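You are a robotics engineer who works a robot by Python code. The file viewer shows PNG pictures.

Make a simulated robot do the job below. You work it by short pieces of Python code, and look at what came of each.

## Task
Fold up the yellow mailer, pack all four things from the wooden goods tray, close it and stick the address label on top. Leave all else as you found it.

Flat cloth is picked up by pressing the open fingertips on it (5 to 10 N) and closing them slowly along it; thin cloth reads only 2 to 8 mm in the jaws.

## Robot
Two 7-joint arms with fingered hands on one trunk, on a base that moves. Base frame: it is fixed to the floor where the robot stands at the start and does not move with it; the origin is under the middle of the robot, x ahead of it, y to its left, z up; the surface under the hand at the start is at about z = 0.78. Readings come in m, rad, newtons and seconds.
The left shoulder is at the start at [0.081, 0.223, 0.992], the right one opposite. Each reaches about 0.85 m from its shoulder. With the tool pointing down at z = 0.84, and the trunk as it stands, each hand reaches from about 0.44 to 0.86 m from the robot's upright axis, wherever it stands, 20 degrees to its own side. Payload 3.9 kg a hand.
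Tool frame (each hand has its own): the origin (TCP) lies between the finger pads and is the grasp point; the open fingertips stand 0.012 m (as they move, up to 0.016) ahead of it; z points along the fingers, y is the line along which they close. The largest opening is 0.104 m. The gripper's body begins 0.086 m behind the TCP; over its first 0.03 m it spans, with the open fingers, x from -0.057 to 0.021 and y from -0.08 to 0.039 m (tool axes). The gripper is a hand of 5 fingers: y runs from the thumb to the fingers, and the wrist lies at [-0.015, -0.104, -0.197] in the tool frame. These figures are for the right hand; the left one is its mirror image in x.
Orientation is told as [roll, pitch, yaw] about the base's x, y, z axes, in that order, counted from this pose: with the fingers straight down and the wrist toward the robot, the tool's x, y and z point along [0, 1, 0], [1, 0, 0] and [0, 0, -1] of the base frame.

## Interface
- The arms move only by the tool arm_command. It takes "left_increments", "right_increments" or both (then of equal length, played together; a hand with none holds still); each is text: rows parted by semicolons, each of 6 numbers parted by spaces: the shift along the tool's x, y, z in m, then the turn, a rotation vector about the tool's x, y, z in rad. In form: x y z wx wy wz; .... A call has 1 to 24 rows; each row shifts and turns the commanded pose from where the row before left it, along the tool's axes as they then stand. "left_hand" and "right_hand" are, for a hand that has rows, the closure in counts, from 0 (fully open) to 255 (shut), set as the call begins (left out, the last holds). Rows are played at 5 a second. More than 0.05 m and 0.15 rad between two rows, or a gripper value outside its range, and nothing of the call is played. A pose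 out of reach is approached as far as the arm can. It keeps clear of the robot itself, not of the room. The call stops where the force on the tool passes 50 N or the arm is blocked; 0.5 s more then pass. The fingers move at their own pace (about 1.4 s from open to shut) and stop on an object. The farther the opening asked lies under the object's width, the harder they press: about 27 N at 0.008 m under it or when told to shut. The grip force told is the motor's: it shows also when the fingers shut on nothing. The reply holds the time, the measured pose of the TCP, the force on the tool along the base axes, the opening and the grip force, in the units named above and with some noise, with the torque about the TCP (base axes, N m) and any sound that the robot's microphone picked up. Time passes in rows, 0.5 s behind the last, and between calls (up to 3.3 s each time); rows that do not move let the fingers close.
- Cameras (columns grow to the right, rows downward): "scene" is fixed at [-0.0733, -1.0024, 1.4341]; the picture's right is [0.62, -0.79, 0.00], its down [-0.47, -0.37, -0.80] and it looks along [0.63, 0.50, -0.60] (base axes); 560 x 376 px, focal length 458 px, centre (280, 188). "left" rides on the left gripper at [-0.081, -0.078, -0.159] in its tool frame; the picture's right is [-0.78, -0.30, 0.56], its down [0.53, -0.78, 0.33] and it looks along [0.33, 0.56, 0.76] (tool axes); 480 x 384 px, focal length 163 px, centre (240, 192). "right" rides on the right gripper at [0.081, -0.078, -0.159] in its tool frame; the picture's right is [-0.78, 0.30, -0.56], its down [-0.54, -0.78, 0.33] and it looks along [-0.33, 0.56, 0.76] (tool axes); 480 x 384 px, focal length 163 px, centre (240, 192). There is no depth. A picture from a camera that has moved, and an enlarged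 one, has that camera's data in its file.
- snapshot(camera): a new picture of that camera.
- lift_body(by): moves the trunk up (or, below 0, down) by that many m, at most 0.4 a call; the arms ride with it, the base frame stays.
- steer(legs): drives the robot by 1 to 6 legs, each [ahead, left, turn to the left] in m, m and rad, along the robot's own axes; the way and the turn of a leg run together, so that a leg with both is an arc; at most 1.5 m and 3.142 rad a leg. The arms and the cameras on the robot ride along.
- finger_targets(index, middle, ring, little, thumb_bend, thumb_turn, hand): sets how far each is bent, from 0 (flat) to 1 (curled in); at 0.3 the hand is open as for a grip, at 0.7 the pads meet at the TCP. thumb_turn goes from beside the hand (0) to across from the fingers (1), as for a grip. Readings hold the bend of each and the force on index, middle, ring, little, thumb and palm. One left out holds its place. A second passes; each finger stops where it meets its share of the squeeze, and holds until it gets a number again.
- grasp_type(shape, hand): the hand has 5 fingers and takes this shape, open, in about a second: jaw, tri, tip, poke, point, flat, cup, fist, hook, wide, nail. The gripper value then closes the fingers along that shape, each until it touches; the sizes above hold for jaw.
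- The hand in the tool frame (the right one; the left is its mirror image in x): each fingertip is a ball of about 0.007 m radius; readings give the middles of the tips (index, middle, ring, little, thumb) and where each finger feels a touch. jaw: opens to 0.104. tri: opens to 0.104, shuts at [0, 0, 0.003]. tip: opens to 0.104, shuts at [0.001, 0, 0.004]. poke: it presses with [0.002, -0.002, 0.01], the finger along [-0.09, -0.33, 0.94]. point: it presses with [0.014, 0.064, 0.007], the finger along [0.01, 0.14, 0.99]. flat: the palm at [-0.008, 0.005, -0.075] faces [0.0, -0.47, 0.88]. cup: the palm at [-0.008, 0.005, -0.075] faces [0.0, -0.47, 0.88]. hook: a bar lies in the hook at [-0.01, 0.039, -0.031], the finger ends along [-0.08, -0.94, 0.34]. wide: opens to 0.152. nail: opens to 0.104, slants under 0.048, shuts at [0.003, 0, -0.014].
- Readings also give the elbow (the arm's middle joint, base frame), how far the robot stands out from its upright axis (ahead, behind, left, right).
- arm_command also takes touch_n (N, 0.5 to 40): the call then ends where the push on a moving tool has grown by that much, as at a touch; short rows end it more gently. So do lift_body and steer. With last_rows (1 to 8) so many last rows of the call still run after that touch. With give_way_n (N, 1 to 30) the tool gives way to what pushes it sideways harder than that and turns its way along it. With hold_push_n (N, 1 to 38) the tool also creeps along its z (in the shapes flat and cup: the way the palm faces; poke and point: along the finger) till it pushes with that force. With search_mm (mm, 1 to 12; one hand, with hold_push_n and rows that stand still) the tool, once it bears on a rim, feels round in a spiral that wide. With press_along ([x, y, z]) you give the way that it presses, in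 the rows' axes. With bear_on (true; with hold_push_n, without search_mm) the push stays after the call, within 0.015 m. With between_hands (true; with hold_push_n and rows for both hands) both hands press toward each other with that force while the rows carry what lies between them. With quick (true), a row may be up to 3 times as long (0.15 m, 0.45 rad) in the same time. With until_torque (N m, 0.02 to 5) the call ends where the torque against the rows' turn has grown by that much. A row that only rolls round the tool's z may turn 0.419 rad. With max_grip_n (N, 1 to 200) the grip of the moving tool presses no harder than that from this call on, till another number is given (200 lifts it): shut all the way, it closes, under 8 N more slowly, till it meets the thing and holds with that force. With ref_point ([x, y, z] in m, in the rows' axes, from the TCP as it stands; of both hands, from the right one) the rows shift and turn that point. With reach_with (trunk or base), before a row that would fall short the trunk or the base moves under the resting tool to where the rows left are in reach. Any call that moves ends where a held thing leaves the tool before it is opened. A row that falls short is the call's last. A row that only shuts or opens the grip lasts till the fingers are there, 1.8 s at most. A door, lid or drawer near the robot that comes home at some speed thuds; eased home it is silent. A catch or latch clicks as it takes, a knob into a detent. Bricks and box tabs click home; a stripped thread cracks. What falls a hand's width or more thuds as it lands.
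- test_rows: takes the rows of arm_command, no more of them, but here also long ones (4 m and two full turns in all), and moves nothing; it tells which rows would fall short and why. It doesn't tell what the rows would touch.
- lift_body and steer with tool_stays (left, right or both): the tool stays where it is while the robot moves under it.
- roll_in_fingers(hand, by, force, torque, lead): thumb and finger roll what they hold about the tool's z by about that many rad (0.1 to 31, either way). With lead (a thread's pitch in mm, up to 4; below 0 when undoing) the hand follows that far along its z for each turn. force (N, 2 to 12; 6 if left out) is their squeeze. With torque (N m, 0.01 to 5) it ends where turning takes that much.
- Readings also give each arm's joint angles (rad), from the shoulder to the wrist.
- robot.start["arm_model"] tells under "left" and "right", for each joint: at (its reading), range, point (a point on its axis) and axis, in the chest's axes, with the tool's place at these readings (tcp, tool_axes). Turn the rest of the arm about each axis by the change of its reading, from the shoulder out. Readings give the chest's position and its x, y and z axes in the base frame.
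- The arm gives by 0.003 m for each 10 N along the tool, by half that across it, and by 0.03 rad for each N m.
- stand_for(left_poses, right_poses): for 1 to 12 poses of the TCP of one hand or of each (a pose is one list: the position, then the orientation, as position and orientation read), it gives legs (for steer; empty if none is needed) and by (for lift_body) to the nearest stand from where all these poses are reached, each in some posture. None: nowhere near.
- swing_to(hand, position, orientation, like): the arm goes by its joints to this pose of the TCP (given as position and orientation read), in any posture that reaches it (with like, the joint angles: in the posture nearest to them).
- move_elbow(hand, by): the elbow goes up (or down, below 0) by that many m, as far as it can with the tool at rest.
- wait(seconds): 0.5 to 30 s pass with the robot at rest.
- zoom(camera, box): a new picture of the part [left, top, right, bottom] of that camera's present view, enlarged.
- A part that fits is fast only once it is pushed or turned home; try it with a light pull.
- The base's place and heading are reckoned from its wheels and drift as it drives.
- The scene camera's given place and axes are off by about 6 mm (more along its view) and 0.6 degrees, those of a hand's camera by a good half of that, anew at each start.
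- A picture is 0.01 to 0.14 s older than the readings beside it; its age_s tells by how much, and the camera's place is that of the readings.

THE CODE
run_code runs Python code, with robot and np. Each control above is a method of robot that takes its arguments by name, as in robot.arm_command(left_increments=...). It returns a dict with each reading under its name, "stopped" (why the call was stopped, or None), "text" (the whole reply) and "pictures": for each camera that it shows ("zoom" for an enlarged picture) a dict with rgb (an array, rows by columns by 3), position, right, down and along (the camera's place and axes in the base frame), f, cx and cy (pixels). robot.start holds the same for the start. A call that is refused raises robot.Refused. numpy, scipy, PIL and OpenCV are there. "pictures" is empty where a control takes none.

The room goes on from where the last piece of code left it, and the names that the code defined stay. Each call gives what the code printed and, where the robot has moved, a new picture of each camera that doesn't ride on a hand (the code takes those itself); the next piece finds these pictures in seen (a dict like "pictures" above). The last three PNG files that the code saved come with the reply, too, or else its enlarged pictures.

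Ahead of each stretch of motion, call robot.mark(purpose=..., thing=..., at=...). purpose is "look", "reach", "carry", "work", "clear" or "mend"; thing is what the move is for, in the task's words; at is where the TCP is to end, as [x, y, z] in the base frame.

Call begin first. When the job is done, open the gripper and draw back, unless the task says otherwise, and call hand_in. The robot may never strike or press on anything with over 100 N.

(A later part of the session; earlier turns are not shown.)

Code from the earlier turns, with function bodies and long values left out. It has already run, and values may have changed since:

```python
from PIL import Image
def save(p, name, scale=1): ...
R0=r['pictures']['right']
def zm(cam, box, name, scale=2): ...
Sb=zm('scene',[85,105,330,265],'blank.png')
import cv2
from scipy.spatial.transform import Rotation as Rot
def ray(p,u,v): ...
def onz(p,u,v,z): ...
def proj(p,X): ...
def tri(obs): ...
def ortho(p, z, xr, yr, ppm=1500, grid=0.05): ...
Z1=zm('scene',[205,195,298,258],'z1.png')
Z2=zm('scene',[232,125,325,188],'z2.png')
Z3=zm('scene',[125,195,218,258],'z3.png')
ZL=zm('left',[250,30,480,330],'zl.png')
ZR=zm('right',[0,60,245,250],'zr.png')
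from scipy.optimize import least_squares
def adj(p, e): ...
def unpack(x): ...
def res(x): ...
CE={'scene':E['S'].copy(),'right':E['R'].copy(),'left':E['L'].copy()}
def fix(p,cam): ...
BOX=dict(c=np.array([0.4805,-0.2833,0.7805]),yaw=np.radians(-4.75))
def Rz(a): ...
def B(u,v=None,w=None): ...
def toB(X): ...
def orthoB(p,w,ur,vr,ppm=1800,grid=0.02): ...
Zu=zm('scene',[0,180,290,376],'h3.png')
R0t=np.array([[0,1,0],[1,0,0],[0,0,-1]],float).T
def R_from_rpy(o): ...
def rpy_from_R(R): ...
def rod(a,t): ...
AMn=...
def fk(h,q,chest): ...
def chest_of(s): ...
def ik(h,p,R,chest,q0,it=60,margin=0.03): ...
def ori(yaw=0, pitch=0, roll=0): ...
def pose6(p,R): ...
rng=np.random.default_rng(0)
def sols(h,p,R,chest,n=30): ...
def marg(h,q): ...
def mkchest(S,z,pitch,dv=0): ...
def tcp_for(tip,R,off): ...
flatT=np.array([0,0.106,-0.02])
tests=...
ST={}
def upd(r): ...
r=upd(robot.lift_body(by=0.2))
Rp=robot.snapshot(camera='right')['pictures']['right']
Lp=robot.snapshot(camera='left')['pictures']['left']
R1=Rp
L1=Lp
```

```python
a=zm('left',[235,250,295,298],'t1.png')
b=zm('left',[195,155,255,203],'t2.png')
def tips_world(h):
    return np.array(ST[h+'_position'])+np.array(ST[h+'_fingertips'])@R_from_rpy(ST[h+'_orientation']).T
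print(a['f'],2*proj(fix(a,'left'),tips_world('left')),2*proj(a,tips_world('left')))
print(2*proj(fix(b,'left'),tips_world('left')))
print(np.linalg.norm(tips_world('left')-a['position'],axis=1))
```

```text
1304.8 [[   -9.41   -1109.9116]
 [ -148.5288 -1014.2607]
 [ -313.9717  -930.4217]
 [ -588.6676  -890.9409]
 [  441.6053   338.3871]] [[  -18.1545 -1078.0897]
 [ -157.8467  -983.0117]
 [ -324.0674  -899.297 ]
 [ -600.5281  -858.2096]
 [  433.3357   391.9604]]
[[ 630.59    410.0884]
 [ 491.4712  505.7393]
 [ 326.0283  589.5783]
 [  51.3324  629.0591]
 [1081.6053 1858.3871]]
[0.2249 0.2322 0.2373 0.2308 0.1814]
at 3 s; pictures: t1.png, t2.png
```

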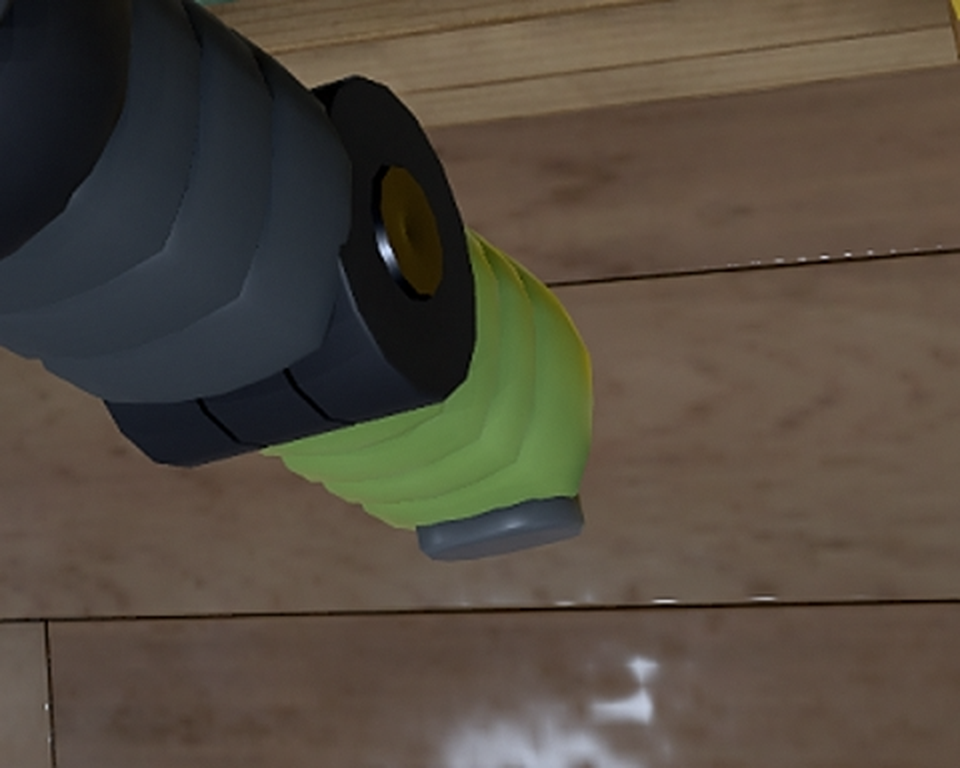

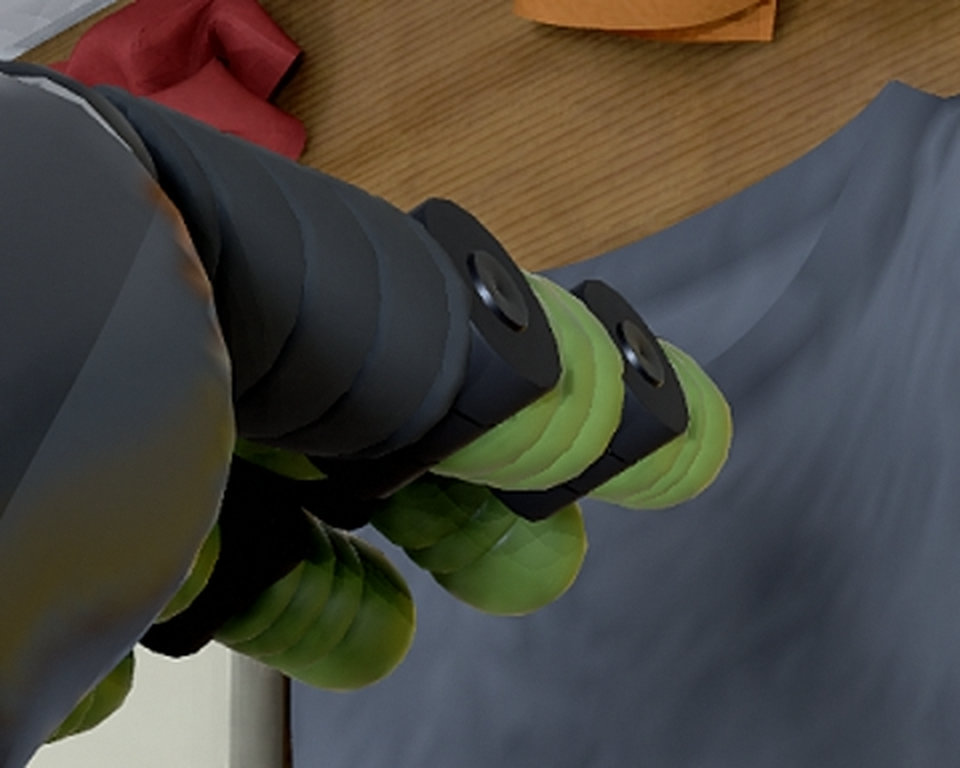

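```python
thumbT=np.array([0,-0.06,0.002])
tests={
'Lfront':('left',tcp_for(B(-0.17,0.105,-0.02),ori(-25,40),thumbT),ori(-25,40)),
'Lfront2':('left',tcp_for(B(-0.09,0.1,0.06),ori(-25,40),thumbT),ori(-25,40)),
'Lfrontb':('left',tcp_for(B(-0.17,0.105,-0.02),ori(-40,40),thumbT),ori(-40,40)),
'Llid':('left',B(0.29,0.15,0),ori(10,15)),
'Llid2':('left',B(0.0,0.15,0.2),ori(0,15)),
'Lside':('left',tcp_for(B(0,0.28,0),ori(-90,30),thumbT),ori(-90,30)),
'Lside2':('left',B(0,0.08,0.03),ori(-90)),
'Lin':('left',B(0,0.0,0.0),ori(0)),
'Rhold':('right',B(0,-0.1,0),ori(90)),
'Lear':('left',B(-0.09,0.17,0.04),ori(-20)),
}
for S in (0.37,0.40,0.43):
    ch=mkchest(S,1.212,1); print('S',S)
    for k,(h,p,R) in tests.items():
        ss=sols(h,p,R,ch,20)
        if not ss: print('  ',k,'none'); continue
        q=max(ss,key=lambda q:marg(h,q)); print('  ',k,len(ss),round(marg(h,q),2),np.round(q,2),np.round(toB(fk(h,q,ch)[2][3]),2))
```

```text
S 0.37
   Lfront 8 0.36 [-0.57  0.59 -0.62  2.15 -1.46 -0.37  1.6 ] [-0.51  0.4   0.19]
   Lfront2 10 0.19 [ 0.12  0.87 -1.11  2.33  2.31  0.82 -1.76] [-0.34  0.46  0.21]
   Lfrontb 15 0.37 [ 0.13  0.99 -1.4   2.14  1.72  0.66 -1.23] [-0.34  0.49  0.24]
   Llid 11 0.67 [ 0.94  0.27 -1.2   0.93  0.1  -0.82  1.24] [-0.11  0.29  0.24]
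   Llid2 none
   Lside 16 0.94 [ 0.79  1.03 -1.32  1.37 -0.53  1.07  1.2 ] [-0.24  0.5   0.3 ]
   Lside2 10 0.78 [ 0.9   0.71 -1.3   1.74  1.46 -0.94 -0.74] [-0.16  0.42  0.27]
   Lin 10 0.6 [ 1.21  0.27 -1.96  1.85  0.41 -1.4   1.91] [-0.07  0.3   0.31]
   Rhold 7 0.76 [ 0.62  0.66 -0.97  1.68 -1.79  1.1   2.24] [-0.21 -0.41  0.22]
   Lear 7 0.12 [ 1.16  1.05 -1.99  2.39  0.12 -1.07  1.46] [-0.21  0.5   0.35]
S 0.4
   Lfront 8 0.39 [-0.54  0.51 -0.53  2.13 -1.23 -0.26  1.38] [-0.54  0.38  0.17]
   Lfront2 11 0.24 [ 0.91  0.89 -1.91  2.27 -0.81 -1.13  1.79] [-0.23  0.47  0.29]
   Lfrontb 14 0.41 [ 0.01  0.94 -1.16  2.11  1.76  0.49 -1.27] [-0.39  0.48  0.22]
   Llid 12 0.59 [ 1.16  0.18 -1.69  0.68  0.4  -0.65  1.44] [-0.1   0.27  0.3 ]
   Llid2 12 0.1 [ 1.95  0.72 -2.26  2.41  0.47 -1.32  2.  ] [-0.16  0.43  0.51]
   Lside 15 0.79 [ 0.65  0.9  -0.97  1.24 -0.77  1.22  1.33] [-0.26  0.47  0.26]
   Lside2 12 0.72 [ 0.71  0.57 -0.94  1.62 -1.8   1.19  2.28] [-0.21  0.39  0.22]
   Lin 9 0.66 [ 1.18  0.29 -1.88  1.76  0.42 -1.35  1.8 ] [-0.11  0.3   0.3 ]
   Rhold 7 0.96 [ 0.93  0.69 -1.36  1.55  1.6  -0.89 -0.95] [-0.19 -0.42  0.27]
   Lear 9 0.2 [ 1.45  0.94 -2.26  2.31  0.16 -0.98  1.63] [-0.2   0.48  0.39]
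S 0.43
   Lfront 9 0.42 [-0.17  0.75 -0.92  2.09  1.95  0.59 -1.55] [-0.46  0.44  0.18]
   Lfront2 12 0.31 [ 0.48  0.88 -1.33  2.21  2.43  0.85 -1.62] [-0.33  0.47  0.23]
   Lfrontb 11 0.45 [ 0.14  0.93 -1.21  2.06  1.84  0.48 -1.26] [-0.4   0.48  0.22]
   Llid none
   Llid2 12 0.21 [ 1.13  0.85 -1.33  2.31  0.38 -1.51  1.37] [-0.22  0.46  0.33]
   Lside 13 0.75 [ 0.77  0.83 -1.08  1.08 -0.72  1.26  1.29] [-0.26  0.45  0.27]
   Lside2 10 0.82 [ 1.27  0.62 -1.74  1.49  1.88 -0.74 -0.96] [-0.17  0.4   0.34]
   Lin 10 0.68 [ 1.08  0.31 -1.71  1.67  0.38 -1.33  1.62] [-0.15  0.3   0.27]
   Rhold 8 1.04 [ 1.01  0.64 -1.42  1.42  1.7  -0.89 -1.03] [-0.2  -0.4   0.28]
   Lear 3 0.28 [ 1.47  0.92 -2.22  2.23  0.24 -0.91  1.57] [-0.22  0.48  0.39]
at 3 s; pictures: none, as the robot has not moved
```

```python
def leg_to(x,y,th):
    x0,y0,t0=ST['robot x, y, heading']; d=Rz(-t0)[:2,:2]@np.array([x-x0,y-y0]); f=th-t0
    V=np.eye(2) if abs(f)<1e-6 else np.array([[np.sin(f)/f,-(1-np.cos(f))/f],[(1-np.cos(f))/f,np.sin(f)/f]])
    t=np.linalg.solve(V,d); return [float(t[0]),float(t[1]),float(f)]
tgt=B(-0.415,0,0); leg=leg_to(tgt[0],tgt[1],BOX['yaw']); print(leg)
robot.mark(purpose='reach',thing='yellow mailer',at=[0.56,-0.36,1.175])
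r=upd(robot.steer(legs=[leg])); print(r['text'])
R2=robot.snapshot(camera='right')['pictures']['right']; save(R2,'r.png',2)
L2=robot.snapshot(camera='left')['pictures']['left']; save(L2,'l.png',2)
```

```text
[0.07628263329351767, -0.2449201309314929, -0.08190313946973066]
clock: 5.9
left_position: [0.5573, -0.3614, 1.1757]
left_orientation: [-0.001, 0.0, -0.081]
left_contact_force: [-0.5, 0.4, -0.5]
left_wrist_torque: [-0.03, 0.0, -0.02]
left_gripper_width: 0.1037
left_gripper_force: 0.1
left_shape: jaw
left_bend: [0.3, 0.3, 0.3, 0.3, 0.3, 0.97]
left_finger forces: [0.0, 0.0, 0.0, 0.0, 0.0, 0.0]
left_fingertips: [[-0.0055, 0.0579, 0.0025], [0.0109, 0.0592, 0.0034], [0.0278, 0.0597, -0.0001], [0.0429, 0.0573, -0.0197], [0.0, -0.0596, 0.0021]]
left_joint angles: [1.497, -0.063, -0.913, 1.466, 0.663, -1.997, 1.058]
left_elbow: [0.4207, -0.0937, 1.1953]
right_position: [0.3428, -0.7192, 1.2632]
right_orientation: [0.002, 0.002, -0.081]
right_contact_force: [0.7, 0.3, -0.2]
right_wrist_torque: [0.0, 0.0, 0.02]
right_gripper_width: 0.1036
right_gripper_force: 0.0
right_shape: jaw
right_bend: [0.3, 0.3, 0.3, 0.3, 0.3, 0.97]
right_finger forces: [0.0, 0.0, 0.1, 0.0, 0.0, 0.0]
right_fingertips: [[0.0055, 0.0582, 0.0036], [-0.0115, 0.0592, 0.004], [-0.028, 0.0593, -0.0006], [-0.0429, 0.0576, -0.0188], [0.0, -0.0594, 0.0022]]
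right_joint angles: [0.723, 1.876, -0.033, 1.929, 1.868, -1.492, 0.328]
right_elbow: [-0.0144, -0.7791, 1.3002]
trunk travel left (down, up): [-0.327, 0.065]
robot x, y, heading: [0.0671, -0.2528, -0.083]
stands out: [0.575, 0.351, 0.282, 0.61]
chest position: [0.0417, -0.251, 1.2124]
chest axes: [[0.9963, -0.0837, -0.0169], [0.0838, 0.9965, 0.0023], [0.0166, -0.0037, 0.9999]]
at 6 s; pictures: scene, r.png, l.png
```

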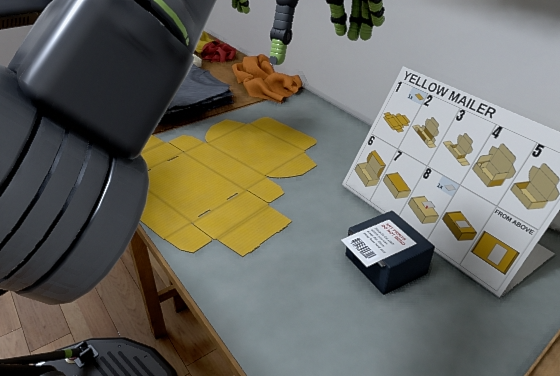

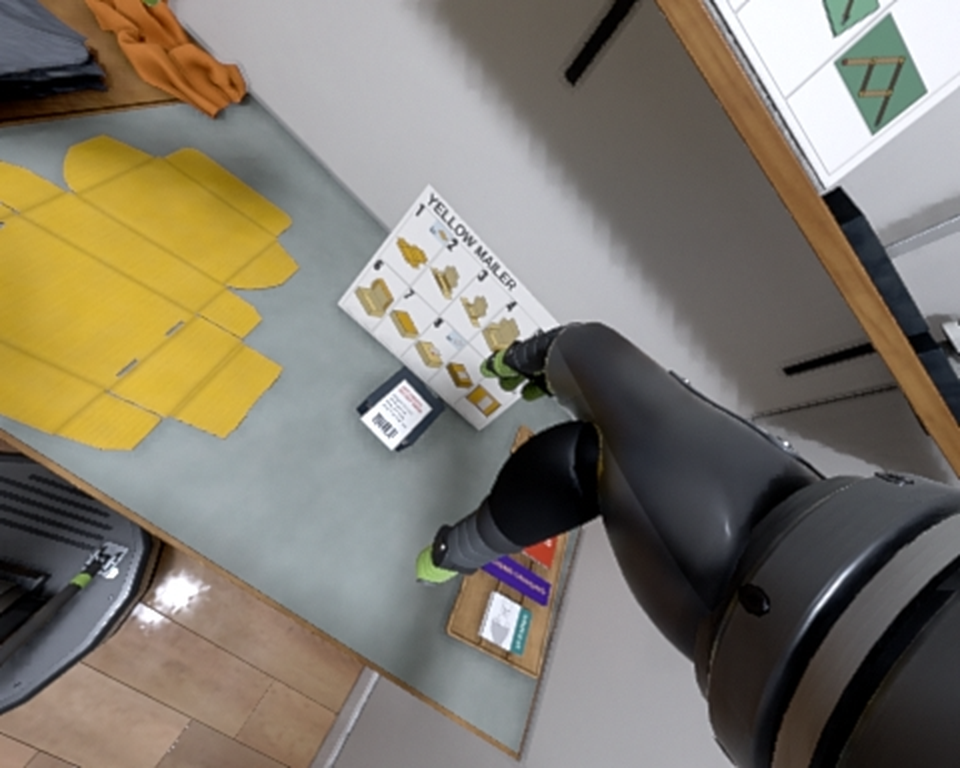

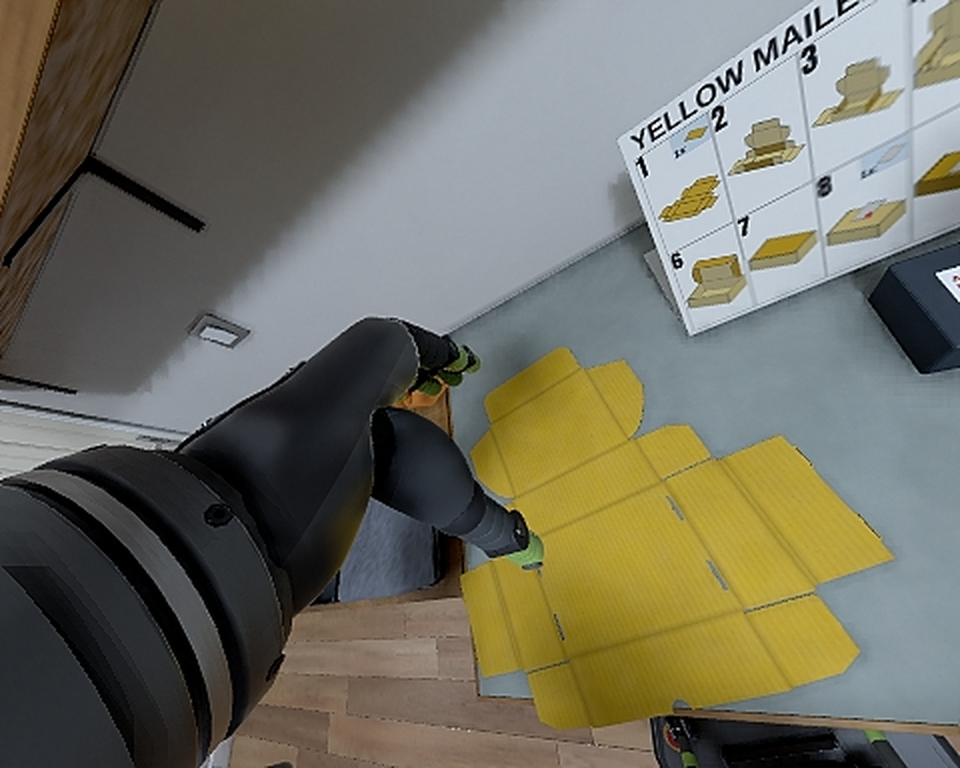

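```python
from scipy.interpolate import PchipInterpolator, CubicSpline
from scipy.spatial.transform import RotationSpline, Slerp
def cur(h): return np.array(ST[h+'_position'],float), R_from_rpy(ST[h+'_orientation'])
def dense(wps,N=400):
    P=np.array([w[0] for w in wps]); Rs=Rot.from_matrix(np.array([w[1] for w in wps]))
    d=np.maximum(np.linalg.norm(np.diff(P,axis=0),axis=1),(Rs[:-1].inv()*Rs[1:]).magnitude()/3)+1e-5
    t=np.r_[0,np.cumsum(d)]; ts=np.linspace(0,t[-1],N)
    Pd=PchipInterpolator(t,P)(ts)
    Q=Rs.as_quat()
    for i in range(1,len(Q)):
        if Q[i]@Q[i-1]<0: Q[i]*=-1
    Qd=PchipInterpolator(t,Q)(ts)
    return Pd,Rot.from_quat(Qd)
def cost_of(Pd,Rd,step,rot):
    c=np.maximum(np.linalg.norm(np.diff(Pd,axis=0),axis=1)/step,(Rd[:-1].inv()*Rd[1:]).magnitude()/rot)+1e-9
    return np.r_[0,np.cumsum(c)]
def sample(wps,step=0.045,rot=0.135,n=None,ease=True):
    Pd,Rd=dense(wps); c=cost_of(Pd,Rd,step,rot)
    nn=max(1,int(np.ceil(c[-1]+(1.0 if ease and c[-1]>2 else 0)-1e-6)))
    if n is None: n=nn
    w=np.ones(n)
    if ease and n>3: w[0]=0.6; w[-1]=0.45
    s=np.r_[0,np.cumsum(w)]/w.sum()*c[-1]
    idx=np.interp(s,c,np.arange(len(c)))
    P=np.stack([np.interp(idx,np.arange(len(c)),Pd[:,k]) for k in range(3)],1)
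    R=Slerp(np.arange(len(c)),Rd)(np.clip(idx,0,len(c)-1)).as_matrix()
    return list(zip(P,R)),nn
def incs(poses):
    return [np.r_[R0.T@(p1-p0),Rot.from_matrix(R0.T@R1).as_rotvec()] for (p0,R0),(p1,R1) in zip(poses[:-1],poses[1:])]
def txt(rows): return '; '.join(' '.join('%.5f'%x for x in r) for r in rows)
def plan(left=None,right=None,step=0.045,rot=0.135,n=None,ease=True,start={}):
    W={h:[start.get(h) or cur(h)]+list(w) for h,w in (('left',left),('right',right)) if w is not None}
    if n is None: n=max(sample(w,step,rot,None,ease)[1] for w in W.values())
    return {h:incs(sample(w,step,rot,n,ease)[0]) for h,w in W.items()}
def test(left=None,right=None,**k):
    pl=plan(left,right,**k); n=len(next(iter(pl.values())))
    if n>24: pl=plan(left,right,**{**k,'n':24})
    r=robot.test_rows(**{h+'_increments':txt(v) for h,v in pl.items()}); print(n,'rows:',r['text']); return r
def brief(r,hands=('left','right')):
    if r.get('stopped'): print('STOPPED:',r['stopped'])
    for ln in r['text'].split('\n'):
        key=ln.split(':')[0]
        if not (key.startswith('left_') or key.startswith('right_') or key in ('clock','trunk travel left (down, up)','robot x, y, heading','stands out','chest position','chest axes')): print('  >',ln)
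        elif 'mean' in key or 'touch' in key: print('  >',ln)
    for h in hands:
        p,R=cur(h); Rb=Rz(-BOX['yaw'])@R
        print(h[0].upper(),'tcpB',np.round(toB(p)*1000,1),'ypr',np.round(Rot.from_matrix(Rb@R0t.T).as_euler('ZXY',degrees=True)*[1,1,-1],1)[[0,2,1]],'F_B',np.round(np.array(ST[h+'_contact_force'])@Rz(BOX['yaw']),1),'w',ST[h+'_gripper_width'],'ff',ST[h+'_finger forces'],'q',np.round(ST[h+'_joint angles'],2))
def go(left=None,right=None,step=0.045,rot=0.135,n=None,ease=True,hold=0,start={},quiet=False,**kw):
    pl=plan(left,right,step,rot,n,ease,start)
    for h in pl: pl[h]=pl[h]+[np.zeros(6)]*hold
    N=len(next(iter(pl.values()))); k=int(np.ceil(N/24)); b=np.linspace(0,N,k+1).round().astype(int)
    for i in range(k):
        r=upd(robot.arm_command(**{h+'_increments':txt(v[b[i]:b[i+1]]) for h,v in pl.items()},**kw))
        if r['stopped']: break
    if not quiet: brief(r)
    return r
def mark(purpose,thing,at): robot.mark(purpose=purpose,thing=thing,at=[round(float(x),4) for x in at])
# ---- model of the blank (mm, flat)
def mir(pl): return [(u,-v) for u,v in pl]
PAN={}
def addp(n,par,pt,ax,poly): PAN[n]=(par,np.array([*pt,1.1])/1000,np.array([*ax,0.]),np.array([(u,v,2.2) for u,v in poly])/1000)
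addp('base',None,(0,0),(1,0),[(-79,-119.5),(-79,119.5),(79,119.5),(79,-119.5)])
addp('front','base',(-79,0),(0,1),[(-79,117),(-152,117),(-152,10),(-142,0),(-152,-10),(-152,-117),(-79,-117)])
addp('back','base',(79,0),(0,-1),[(79,117),(151.5,117),(151.5,-117),(79,-117)])
addp('lid','back',(151.5,0),(0,-1),[(151.5,110),(306,110),(306,-110),(151.5,-110)])
addp('tuck','lid',(306,0),(0,-1),[(306,105),(355,105),(368,99),(373.5,86),(373.5,-86),(368,-99),(355,-105),(306,-105)])
for sd,s_ in (('L',1),('R',-1)):
    f=(lambda p:p) if s_>0 else mir
    addp('ef'+sd,'front',(0,116.5*s_),(s_,0),f([(-82,116.5),(-82,188),(-86,192),(-134,192),(-146,168),(-149,116.5)]))
    addp('eb'+sd,'back',(0,116.5*s_),(s_,0),f([(82,116.5),(82,188),(86,192),(134,192),(146,168),(149,116.5)]))
    addp('d'+sd,'lid',(0,110*s_),(s_,0),f([(153,110),(158,124),(168,138),(190,156),(220,173),(277,172.5),(299,110)]))
    addp('o'+sd,'base',(0,119.5*s_),(s_,0),f([(-80,119.5),(-80,194),(80,194),(80,119.5)]))
    addp('s'+sd,'o'+sd,(0,194*s_),(s_,0),f([(-76,194),(-76,199.5),(76,199.5),(76,194)]))
    addp('i'+sd,'s'+sd,(0,199.5*s_),(s_,0),f([(-76,199.5),(-72.7,271.3),(-57,271.3),(-55,274.5),(-28,274.5),(-26,271.3),(26,271.3),(28,274.5),(55,274.5),(57,271.3),(72.7,271.3),(76,199.5)]))
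ANG={n:0. for n in PAN}
def ptf(n,A):
    par,pt,ax,poly=PAN[n]
    if par is None: return np.eye(3),np.zeros(3)
    R,t=ptf(par,A); Ri=rod(ax,np.radians(A.get(n,0))); return R@Ri, t+R@(pt-Ri@pt)
def pp(n,uvw,A=None):
    R,t=ptf(n,A or ANG); return np.asarray(uvw,float)@R.T+t
SLOTS=[np.array([(su*26,sv*112,2.2),(su*58,sv*112,2.2),(su*58,sv*116.7,2.2),(su*26,sv*116.7,2.2)])/1000 for su in (1,-1) for sv in (1,-1)]
def overlay(p,cam,name,A=None,scale=2,only=None,tips=True,col=(255,0,0)):
    q=fix(p,cam); A=A or ANG
    im=np.ascontiguousarray(np.array(Image.fromarray(np.asarray(p['rgb']).astype(np.uint8)).resize((p['rgb'].shape[1]*scale,p['rgb'].shape[0]*scale),Image.LANCZOS)))
    polys=[B(pp(n,PAN[n][3],A)) for n in PAN if only is None or n in only]+[B(s) for s in SLOTS]
    for X in polys:
        if (((X-q['position'])@q['along'])>0.01).all():
            cv2.polylines(im,[np.round((proj(q,X)*scale-0.5)*16).astype(np.int32)],True,col,1,cv2.LINE_AA,4)
    if tips:
        for h in ('left','right'):
            for X in tips_world(h):
                d=(X-q['position'])@q['along']
                if d>0.02:
                    c=proj(q,X)*scale
                    if np.abs(c).max()<5000: cv2.circle(im,(int(c[0]),int(c[1])),int(0.007/d*q['f']*scale),(0,255,255),1,cv2.LINE_AA)
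    Image.fromarray(im).save(name)
overlay(L2,'left','l.png'); overlay(R2,'right','r.png')
RL=ori(-25,40)
Lpre=(tcp_for(B(-0.178,0.105,0.03),RL,thumbT),RL); Rpre=(B(0,-0.08,0.045),ori(90))
Lmid=(B(-0.03,0.07,0.24),ori(-20,15))
test(left=[Lmid,Lpre],right=[(B(-0.02,-0.16,0.2),ori(70)),Rpre])
```

```text
15 rows: left hand would fall short: row 9, 10, 11, 12, 13, 14, 15 (row 9: joint 4 at its end (1 is at the shoulder); short by 0.005 m and 0.017 rad; another posture of the arm reaches the last pose; with reach_with the robot looks for a place from which the rows are in reach)
right hand would fall short: row 13, 14, 15 (row 13: joint 1, 2 at its end (1 is at the shoulder); short by 0.016 m and 0.035 rad; another posture of the arm reaches the last pose; with reach_with the robot looks for a place from which the rows are in reach)
left fingertips at the last pose, as now bent (base frame): [[0.388, -0.213, 0.886], [0.398, -0.199, 0.886], [0.404, -0.184, 0.89], [0.399, -0.164, 0.903], [0.313, -0.163, 0.812]]
right fingertips at the last pose, as now bent (base frame): [[0.474, -0.304, 0.823], [0.491, -0.304, 0.822], [0.508, -0.306, 0.826], [0.523, -0.309, 0.845], [0.47, -0.421, 0.824]]
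at 6 s; pictures: scene, l.png, r.png
```

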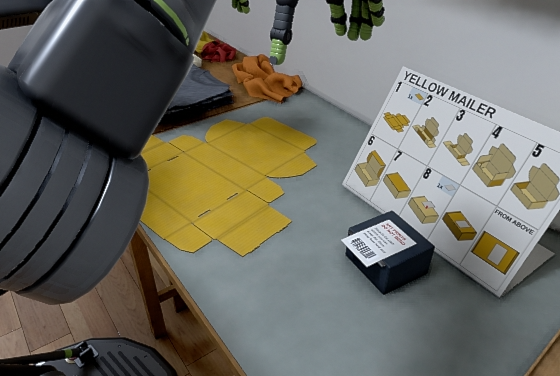

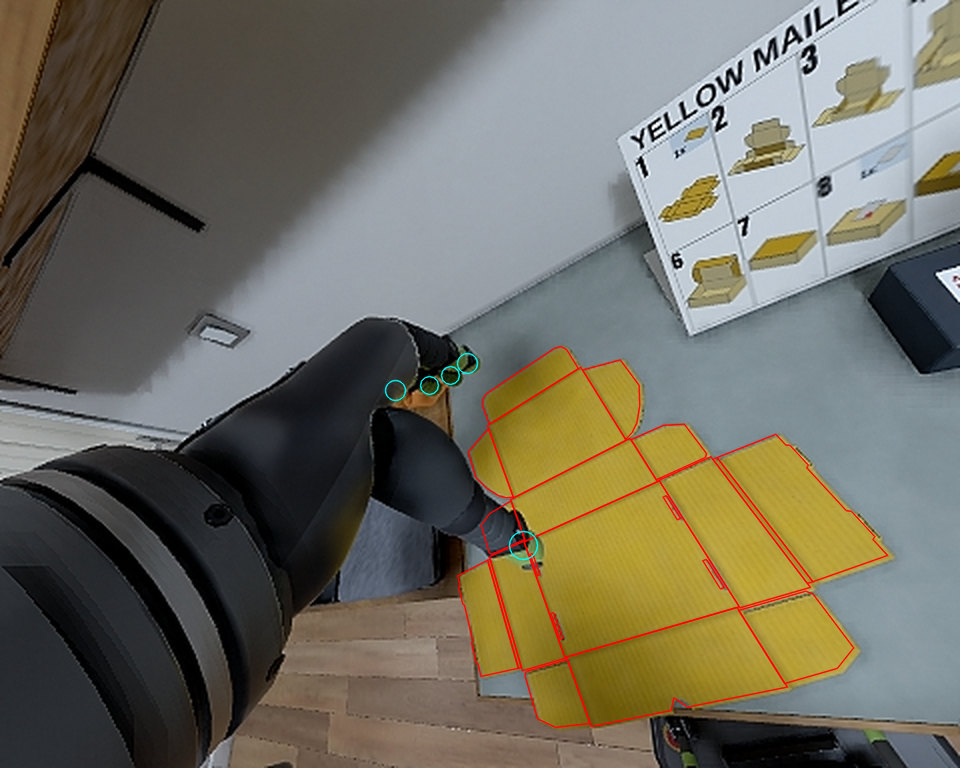

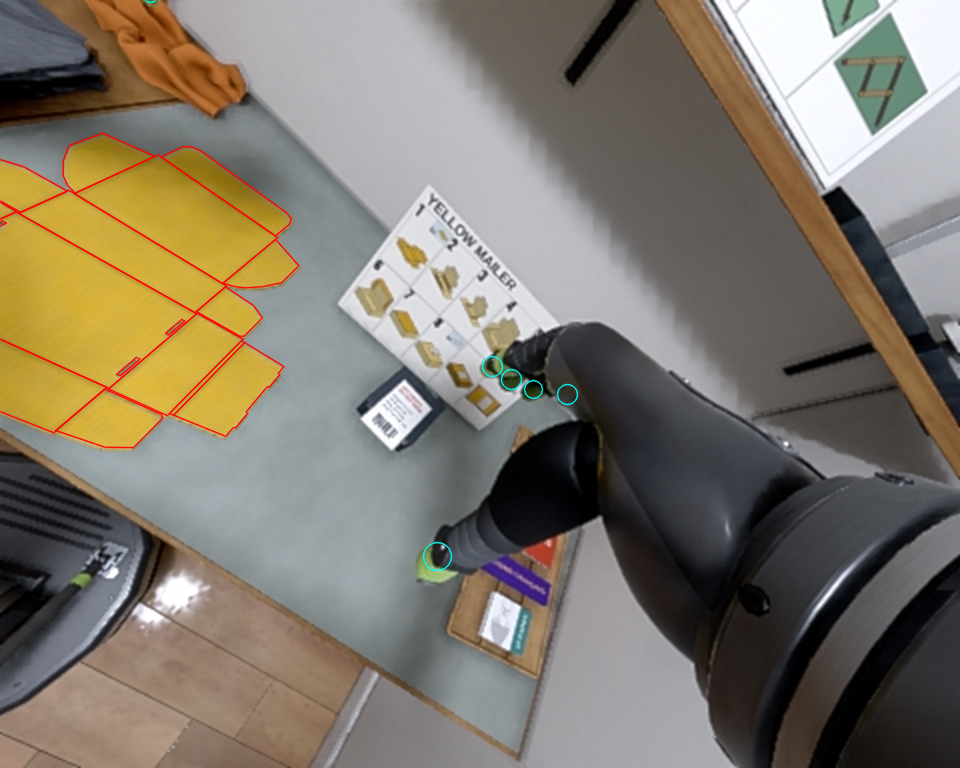

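```python
def simjoint(h,q1,n=8):
    q0=np.array(ST[h+'_joint angles']); ch=chest_of(ST)
    for s in np.linspace(0,1,n):
        p,R,pts,ax=fk(h,q0+(q1-q0)*s,ch); print('   tcp',np.round(toB(p),3),'wrist',np.round(toB(pts[5]),2),'elbow',np.round(toB(pts[3]),2))
ch=chest_of(ST)
Rpre=(B(0,-0.08,0.07),ori(90)); qR,e=ik('right',*Rpre,ch,[0.93,0.69,-1.36,1.55,1.6,-0.89,-0.95]); print(qR,e); simjoint('right',qR)
RL=ori(-25,40); Lpre=(tcp_for(B(-0.178,0.105,0.05),RL,thumbT),RL)
for q0 in ([0.6,0.89,-1.7,2.27,-0.8,-1.0,1.79],[0.2,0.9,-1.2,2.2,-0.9,-0.7,1.4]):
    qL,e=ik('left',*Lpre,ch,q0); print(qL,e)
qL,e=ik('left',*Lpre,ch,[0.6,0.89,-1.7,2.27,-0.8,-1.0,1.79]); simjoint('left',qL)
```

```text
[ 1.0498  0.6948 -1.3469  1.6846  1.5815 -0.9797 -0.7601] 5.3573383957638916e-06
   tcp [-0.102 -0.443  0.483] wrist [-0.21 -0.46  0.68] elbow [-0.45 -0.54  0.52]
   tcp [-0.063 -0.438  0.418] wrist [-0.16 -0.48  0.62] elbow [-0.42 -0.55  0.47]
   tcp [-0.027 -0.411  0.349] wrist [-0.1  -0.48  0.55] elbow [-0.38 -0.55  0.43]
   tcp [ 0.003 -0.365  0.281] wrist [-0.06 -0.46  0.48] elbow [-0.33 -0.54  0.39]
   tcp [ 0.022 -0.303  0.218] wrist [-0.02 -0.41  0.41] elbow [-0.29 -0.53  0.36]
   tcp [ 0.028 -0.23   0.162] wrist [ 0.01 -0.34  0.36] elbow [-0.25 -0.5   0.33]
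   tcp [ 0.021 -0.154  0.113] wrist [ 0.02 -0.26  0.31] elbow [-0.21 -0.46  0.31]
   tcp [-0.   -0.08  0.07] wrist [ 0.02 -0.18  0.27] elbow [-0.17 -0.42  0.3 ]
[ 0.5012  0.9696 -1.7671  2.3789 -1.0797 -1.1566  1.6888] 2.3829103818428727e-06
[-0.0136  0.942  -1.1931  2.379  -1.084  -0.8756  1.514 ] 7.871784129906439e-06
   tcp [ 0.082 -0.07   0.396] wrist [-0.02 -0.06  0.59] elbow [-0.08  0.18  0.41]
   tcp [ 0.132 -0.02   0.337] wrist [-0.01 -0.03  0.51] elbow [-0.08  0.23  0.37]
   tcp [0.153 0.027 0.279] wrist [-0.02  0.    0.42] elbow [-0.1   0.28  0.32]
   tcp [0.144 0.062 0.223] wrist [-0.05  0.04  0.34] elbow [-0.13  0.32  0.28]
   tcp [0.107 0.083 0.172] wrist [-0.1   0.07  0.26] elbow [-0.17  0.37  0.26]
   tcp [0.044 0.091 0.128] wrist [-0.16  0.11  0.21] elbow [-0.21  0.41  0.24]
   tcp [-0.04   0.09   0.099] wrist [-0.24  0.15  0.18] elbow [-0.26  0.45  0.24]
   tcp [-0.138  0.086  0.09 ] wrist [-0.32  0.19  0.17] elbow [-0.31  0.48  0.25]
at 6 s; pictures: none, as the robot has not moved
```

```python
def swing(h,p,R,like=None):
    kw={} if like is None else dict(like=[float(x) for x in like])
    r=upd(robot.swing_to(hand=h,position=[float(x) for x in p],orientation=[float(x) for x in rpy_from_R(R)],**kw)); brief(r,(h,)); return r
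mark('reach','yellow mailer',Rpre[0]); swing('right',*Rpre,qR)
RL=ori(-30,40); Lpre=(tcp_for(B(-0.178,0.105,0.035),RL,thumbT),RL)
qL,e=ik('left',*Lpre,chest_of(ST),[0.6,0.89,-1.7,2.27,-0.8,-1.0,1.79])
mark('reach','front wall of the yellow mailer',Lpre[0]); swing('left',*Lpre,qL)
def snap(cam): return robot.snapshot(camera=cam)['pictures'][cam]
R3=snap('right'); L3=snap('left'); S3=snap('scene')
overlay(L3,'left','l.png'); overlay(R3,'right','r.png'); overlay(S3,'scene','s.png')
```

```text
R tcpB [ -0.6 -80.2  69.5] ypr [90.2  0.1 -0.1] F_B [-0.5 -0.1 -0.4] w 0.104 ff [0.0, 0.0, 0.1, 0.1, 0.0, 0.1] q [ 1.01  0.69 -1.29  1.7   1.55 -1.01 -0.75]
L tcpB [-139.2   82.5   74. ] ypr [-29.9  40.1   0.3] F_B [ 0.5 -1.5 -0.3] w 0.1037 ff [0.1, 0.1, 0.0, 0.0, 0.1, 0.0] q [ 0.43  1.   -1.68  2.32 -1.14 -1.    1.73]
at 12 s; pictures: scene, l.png, r.png, s.png
```

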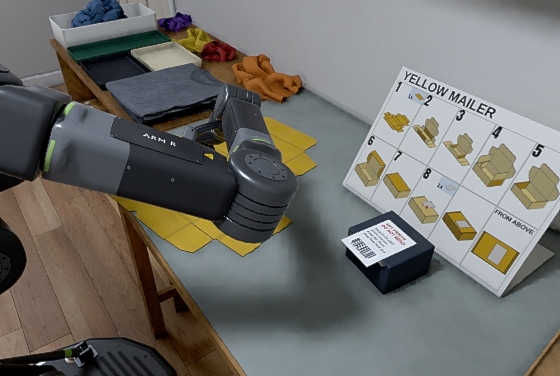

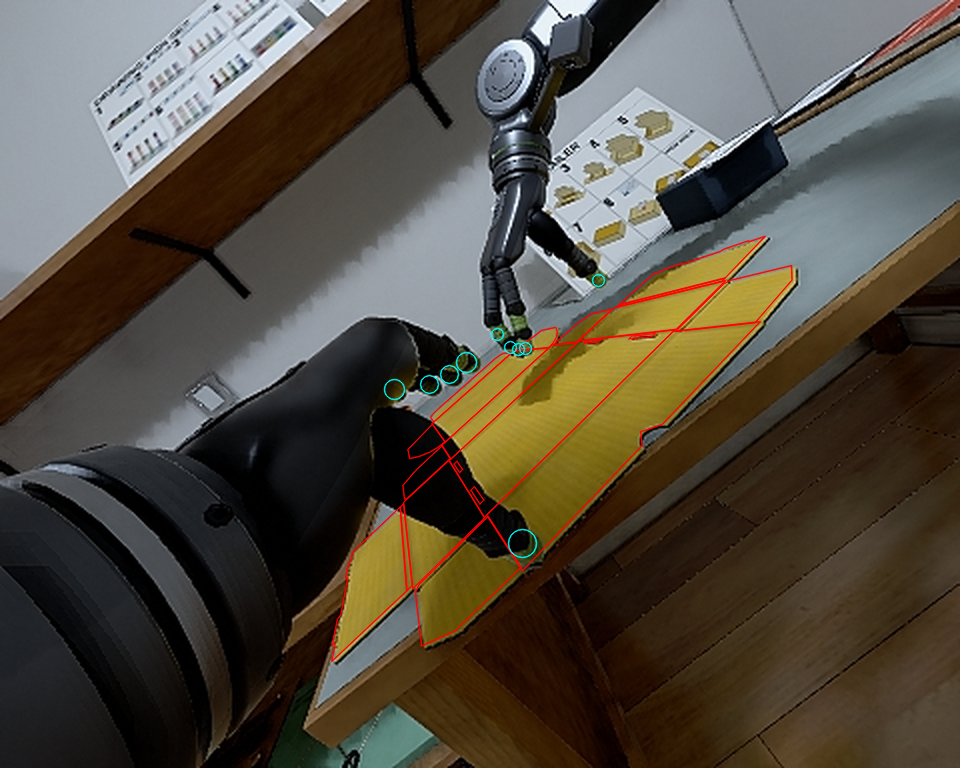

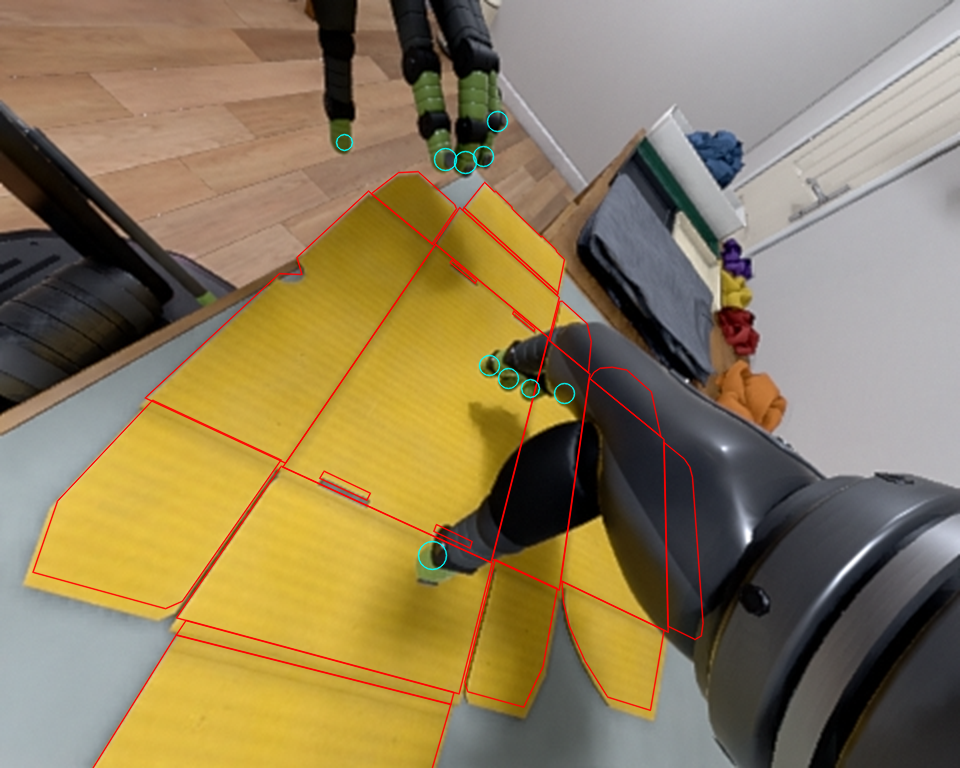

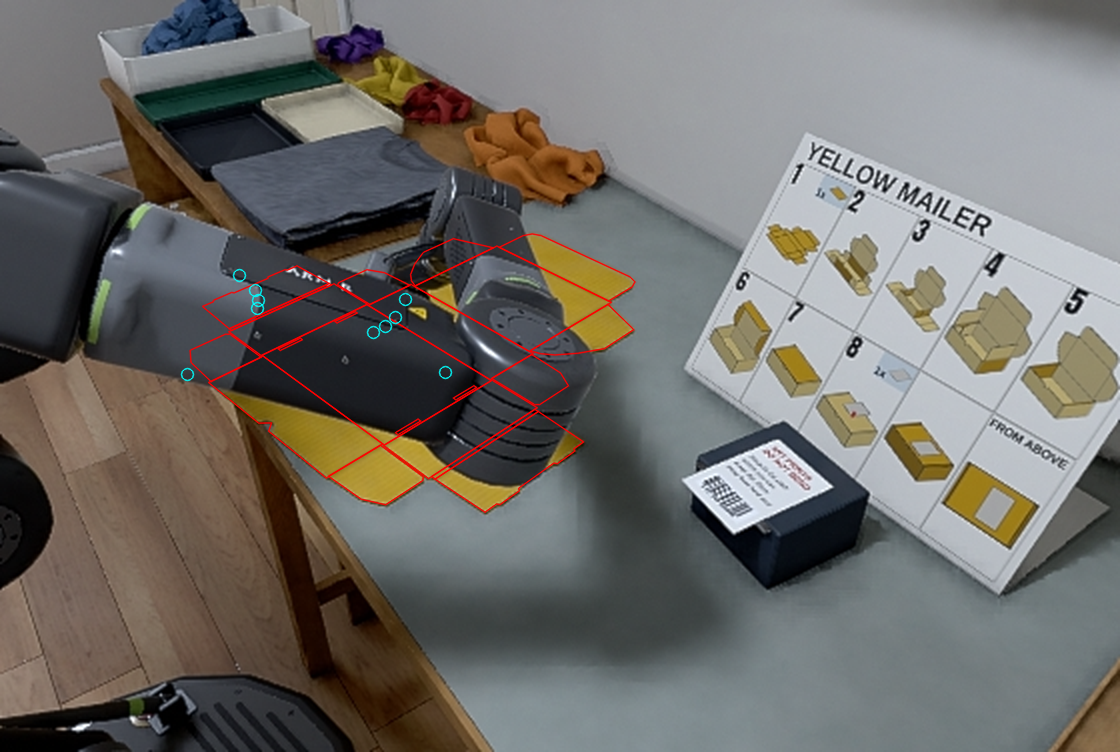

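```python
from scipy.ndimage import map_coordinates, gaussian_filter
def yellow(p):
    im=np.asarray(p['rgb']).astype(float); r,g,b=im[...,0],im[...,1],im[...,2]
    return np.clip((g-b)/(g+12),0,1)*np.clip((g/(r+1)-0.6)/0.12,0,1)*np.clip((r/(g+1)-0.9)/0.1,0,1)*np.clip(g/50,0,1)
FREE={'front':[1,5-1],'tuck':[0,1,2,3,4,5,6]}
for sd in 'LR':
    FREE['ef'+sd]=[2,3,4]; FREE['eb'+sd]=[2,3,4]; FREE['d'+sd]=[1,2,3,4,5]; FREE['i'+sd]=[0,1,5,9,10]
def edge_pts(panels=None,ds=0.012,FR=None):
    out=[]
    for n,ed in (FR or FREE).items():
        if panels is not None and n not in panels: continue
        poly=PAN[n][3]; c=poly.mean(0)
        for k in ed:
            a_,b_=poly[k],poly[(k+1)%len(poly)]; Ln=np.linalg.norm(b_-a_); t=(b_-a_)/Ln; nn=np.cross(t,[0,0,1.])
            if nn@((a_+b_)/2-c)<0: nn=-nn
            m=max(1,int(Ln/ds))
            for s_ in (np.arange(m)+0.5)/m: out.append((n,a_+(b_-a_)*s_,t,nn))
    return out
def measure(p,q,A,pts,rad=6,thr=0.3):
    Y=yellow(p); out=[]; H,W=Y.shape
    for n,x,t,nn in pts:
        X=B(pp(n,np.array([x,x+t*0.002,x+nn*0.002]),A))
        if ((X-q['position'])@q['along']).min()<0.03: continue
        u=proj(q,X); tt=u[1]-u[0]; tt/=np.linalg.norm(tt)+1e-9; nv=np.array([tt[1],-tt[0]])
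        if nv@(u[2]-u[0])<0: nv=-nv
        if not (rad+3<u[0][0]<W-rad-3 and rad+3<u[0][1]<H-rad-3): continue
        s_=np.arange(-rad-2,rad+2.01,0.25)
        pr=np.mean([map_coordinates(Y,[(u[0][1]+k*tt[1]+s_*nv[1]-0.5),(u[0][0]+k*tt[0]+s_*nv[0]-0.5)],order=1) for k in (-1,0,1)],0)
        d=pr[:-12]-pr[12:]; i=np.argmax(d)
        if d[i]<thr or i==0 or i==len(d)-1: continue
        mid=(pr[i]+pr[i+12])/2; seg=pr[i:i+13]; j=np.argmax(seg<mid); 
        sj=s_[i+j-1]+0.25*(seg[j-1]-mid)/(seg[j-1]-seg[j]+1e-9)
        out.append((n,x,u[0]+sj*nv,nv))
    return out
pics=[('left',ZL,0),('right',ZR,0),('left',L1,0),('right',R1,0),('scene',Sb,0),('scene',Z1,0),('scene',Z2,0),('scene',Z3,0),('left',L2,1),('right',R2,1),('left',L3,1),('right',R3,1)]
pts=edge_pts()
BOX0=dict(c=BOX['c'].copy(),yaw=BOX['yaw'])
tipobs=[('left',a,4,(480,405)),('left',b,0,(650,425)),('left',b,1,(500,532)),('left',b,2,(333,608))]
tipsL_at_a=np.array([0.4999,-0.0709,1.1749])+np.array(ST['left_fingertips'])@R_from_rpy([0,-0.002,0]).T
def cam_in_tool(cam):
    sg=-1 if cam=='left' else 1
    r_=np.array([-0.7777*1,0.2965*sg,-0.557*sg]); d_=np.array([-0.5346*sg,-0.7778,0.3306]); al=np.array([-0.3355*sg,0.5543,0.7617])
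    r_=np.cross(d_,al)
    return dict(position=np.array([0.0812*sg,-0.0778,-0.1585]),right=r_,down=d_,along=al)
def Bx(x,k,P): return np.array([x[18+4*k],x[19+4*k],x[20]])+P@Rz(x[21+4*k]).T
x=np.r_[CE['scene'],CE['right'],CE['left'],BOX['c'],BOX['yaw'],BOX['c'],BOX['yaw'],np.zeros(6*len(pics))]
ci={'scene':0,'right':6,'left':12}
def camx(x,i):
    cam,p,k=pics[i]; return adj(p,x[ci[cam]:ci[cam]+6]+x[26+6*i:32+6*i])
for it,rad in enumerate((8,4,3)):
    M=[]
    for i,(cam,p,k) in enumerate(pics):
        BOX['c']=np.array([x[18+4*k],x[19+4*k],x[20]]); BOX['yaw']=x[21+4*k]
        m=measure(p,camx(x,i),ANG,pts,rad*(2 if p['f']>2000 else 1))
        M.append((np.array([q[1] for q in m]),np.array([q[2] for q in m]),np.array([q[3] for q in m])))
    def res(x):
        r=[]
        for i,(cam,p,k) in enumerate(pics):
            P_,U,N=M[i]; sig=0.5 if p['f']<1500 else 1.5
            r.append(((proj(camx(x,i),Bx(x,k,P_))-U)*N).sum(1)/sig/1.5)
            r.append(x[26+6*i:32+6*i]/(np.array([.0007]*3+[.002]*3) if cam!='scene' else 1e-5))
        for cam,p,j,uv in tipobs:
            q=adj({**p,**cam_in_tool(cam)},x[12:18]); r.append((proj(q,np.array(ST['left_fingertips'][j]))-np.array(uv)/2)/6)
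        r.append(x[:6]/np.array([.004,.004,.008,.007,.007,.007]))
        for c in (6,12): r.append(x[c:c+6]/np.array([.0025,.0025,.004,.004,.004,.004]))
        r.append([x[24]-x[20]])
        return np.concatenate(r)
    s=least_squares(res,x,loss='soft_l1',x_scale=0.001); x=s.x; print(s.cost,[len(m[0]) for m in M])
print(x[:18].reshape(3,6)); print(x[18:22],x[22:26],np.degrees(x[[21,25]])); print(x[26:].reshape(-1,6))
```

```text
147.33154129112665 [92, 135, 102, 127, 136, 19, 30, 18, 130, 95, 114, 72]
119.70075246610757 [94, 135, 103, 125, 136, 19, 32, 19, 131, 98, 115, 75]
109.27244098087328 [94, 134, 103, 125, 136, 20, 32, 19, 131, 98, 113, 75]
[[-0.0016 -0.003   0.0075 -0.0024  0.0006 -0.0113]
 [ 0.0015 -0.0024  0.0071  0.0012  0.003   0.0043]
 [-0.002   0.0024  0.0014  0.0024 -0.0032 -0.001 ]]
[ 0.484  -0.2816  0.7807 -0.08  ] [ 0.4813 -0.2843  0.7807 -0.0854] [-4.585  -4.8951]
[[ 0.0003  0.0002 -0.0003  0.0002  0.0001 -0.0006]
 [-0.0005 -0.0007  0.0004  0.0004 -0.0002  0.0005]
 [ 0.0005 -0.      0.0003 -0.      0.0005 -0.0006]
 [ 0.0001  0.0001 -0.0001 -0.0009  0.0007  0.0003]
 [-0.     -0.      0.      0.      0.      0.    ]
 [ 0.      0.     -0.     -0.      0.     -0.    ]
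 [ 0.      0.     -0.     -0.      0.      0.    ]
 [-0.      0.     -0.     -0.     -0.     -0.    ]
 [-0.0002  0.0003 -0.0002 -0.0006 -0.0008  0.0007]
 [ 0.0001  0.0001 -0.     -0.0002  0.0004 -0.0004]
 [-0.0001 -0.0003 -0.0001  0.0009  0.0003  0.0001]
 [ 0.0004  0.0001 -0.0001  0.0011 -0.0002  0.0004]]
at 12 s; pictures: none, as the robot has not moved
```

```python
CE={'scene':x[:6].copy(),'right':x[6:12].copy(),'left':x[12:18].copy()}
BOX['c']=np.array([x[22],x[23],x[20]]); BOX['yaw']=float(x[25])
ODO=dict(R=Rz(x[25]-x[21])); ODO['t']=BOX['c']-ODO['R']@np.array([x[18],x[19],x[20]])
def fix(p,cam):
    q=adj(p,CE[cam])
    if cam=='scene':
        q['position']=ODO['R']@q['position']+ODO['t']
        for k in ('right','down','along'): q[k]=ODO['R']@q[k]
    return q
mark('work','base of the yellow mailer',B(0,-0.08,0.013))
go(right=[(B(0,-0.08,0.019),ori(90))],step=0.03)
r=upd(robot.arm_command(right_increments=txt([np.zeros(6)]*5),hold_push_n=10,bear_on=True)); brief(r)
def front_pt(th,r_=0.064,off=0.009,v=0.105):
    t=np.radians(th); return B(-0.079-r_*np.cos(t)-off*np.sin(t),v,0.001+r_*np.sin(t)-off*np.cos(t))
RL=ori(-30,40)
def Lw(X,R=None): R=RL if R is None else R; return (tcp_for(X,R,thumbT),R)
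under=[Lw(B(-0.172,0.105,-0.012)),Lw(B(-0.160,0.105,-0.022)),Lw(B(-0.147,0.105,-0.016))]
arc=[Lw(front_pt(t,0.066 if t<20 else 0.062)) for t in range(10,121,10)]
test(left=under+arc,step=0.02)
```

```text
> right joints allow a turn about the tool's z of: [2.443, -2.443]
L tcpB [-140.1   84.    73.5] ypr [-29.8  40.1   0.3] F_B [-0.3 -0.3  0.9] w 0.1037 ff [0.1, 0.0, 0.0, 0.0, 0.1, 0.0] q [ 0.43  1.   -1.68  2.32 -1.14 -1.    1.73]
R tcpB [  2.1 -83.9  21. ] ypr [89.9 -0.1  0.1] F_B [ 0.  -0.4 -0.2] w 0.104 ff [0.0, 0.0, 0.0, 0.0, 0.0, 0.1] q [ 0.95  0.66 -1.32  1.59  1.55 -0.94 -0.85]
  > left_mean force: [-0.01, -0.22, -0.27]
  > right_mean force: [-0.46, -1.38, 5.47]
  > right_touch: [-, [-0.0089, 0.061, 0.0109], -, -, -]
  > right joints allow a turn about the tool's z of: [2.793, -2.443]
L tcpB [-140.4   83.7   73.6] ypr [-29.8  40.2   0.3] F_B [ 0.2 -0.9  1.7] w 0.1037 ff [0.0, 0.1, 0.1, 0.0, 0.1, 0.0] q [ 0.43  1.   -1.68  2.32 -1.14 -1.    1.73]
R tcpB [  3.  -81.   12.8] ypr [89.8  0.9 -0.2] F_B [-0.7 -2.3 10.1] w 0.103 ff [0.0, 9.5, 0.0, 0.1, 0.3, 0.1] q [ 0.92  0.66 -1.32  1.57  1.56 -0.92 -0.89]
12 rows: every row is in reach
left fingertips at the last pose, as now bent (base frame): [[0.506, -0.232, 0.916], [0.517, -0.219, 0.915], [0.525, -0.204, 0.919], [0.522, -0.184, 0.932], [0.435, -0.176, 0.841]]
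at 16 s; pictures: scene
```

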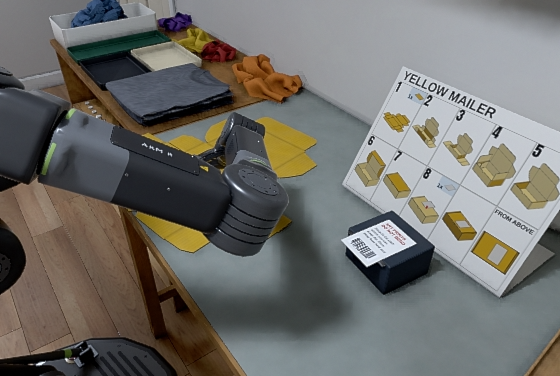

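```python
arc=[Lw(front_pt(t,0.066 if t<20 else 0.062)) for t in (10,20,30,45,60,75,90,105)]
mark('work','front wall of the yellow mailer',arc[-1][0])
go(left=under+arc,step=0.014,hold=3)
R4=snap('right'); L4=snap('left')
A=dict(ANG,front=105)
overlay(L4,'left','l.png',A); overlay(R4,'right','r.png',A)
```

```text
> left_mean force: [0.21, -0.01, -0.07]
  > right_mean force: [1.98, 2.72, 10.51]
  > right_touch: [-, [-0.0084, 0.0612, 0.0123], -, -, [0.0006, -0.0547, 0.0094]]
  > left joints allow a turn about the tool's z of: [5.061, -2.269]
L tcpB [-33.4  80.9 104.2] ypr [-30.2  39.9  -0.3] F_B [-0.4 -0.3  0.8] w 0.1037 ff [0.1, 0.1, 0.0, 0.0, 0.0, 0.1] q [ 0.72  0.97 -1.58  2.23 -0.77 -0.82  1.69]
R tcpB [  2.4 -78.6  12.8] ypr [89.9  1.4 -0.4] F_B [ 1.   3.8 10.5] w 0.0968 ff [0.0, 9.0, 0.0, 0.0, 1.0, 0.0] q [ 0.92  0.65 -1.31  1.57  1.56 -0.92 -0.89]
at 21 s; pictures: scene, l.png, r.png
```

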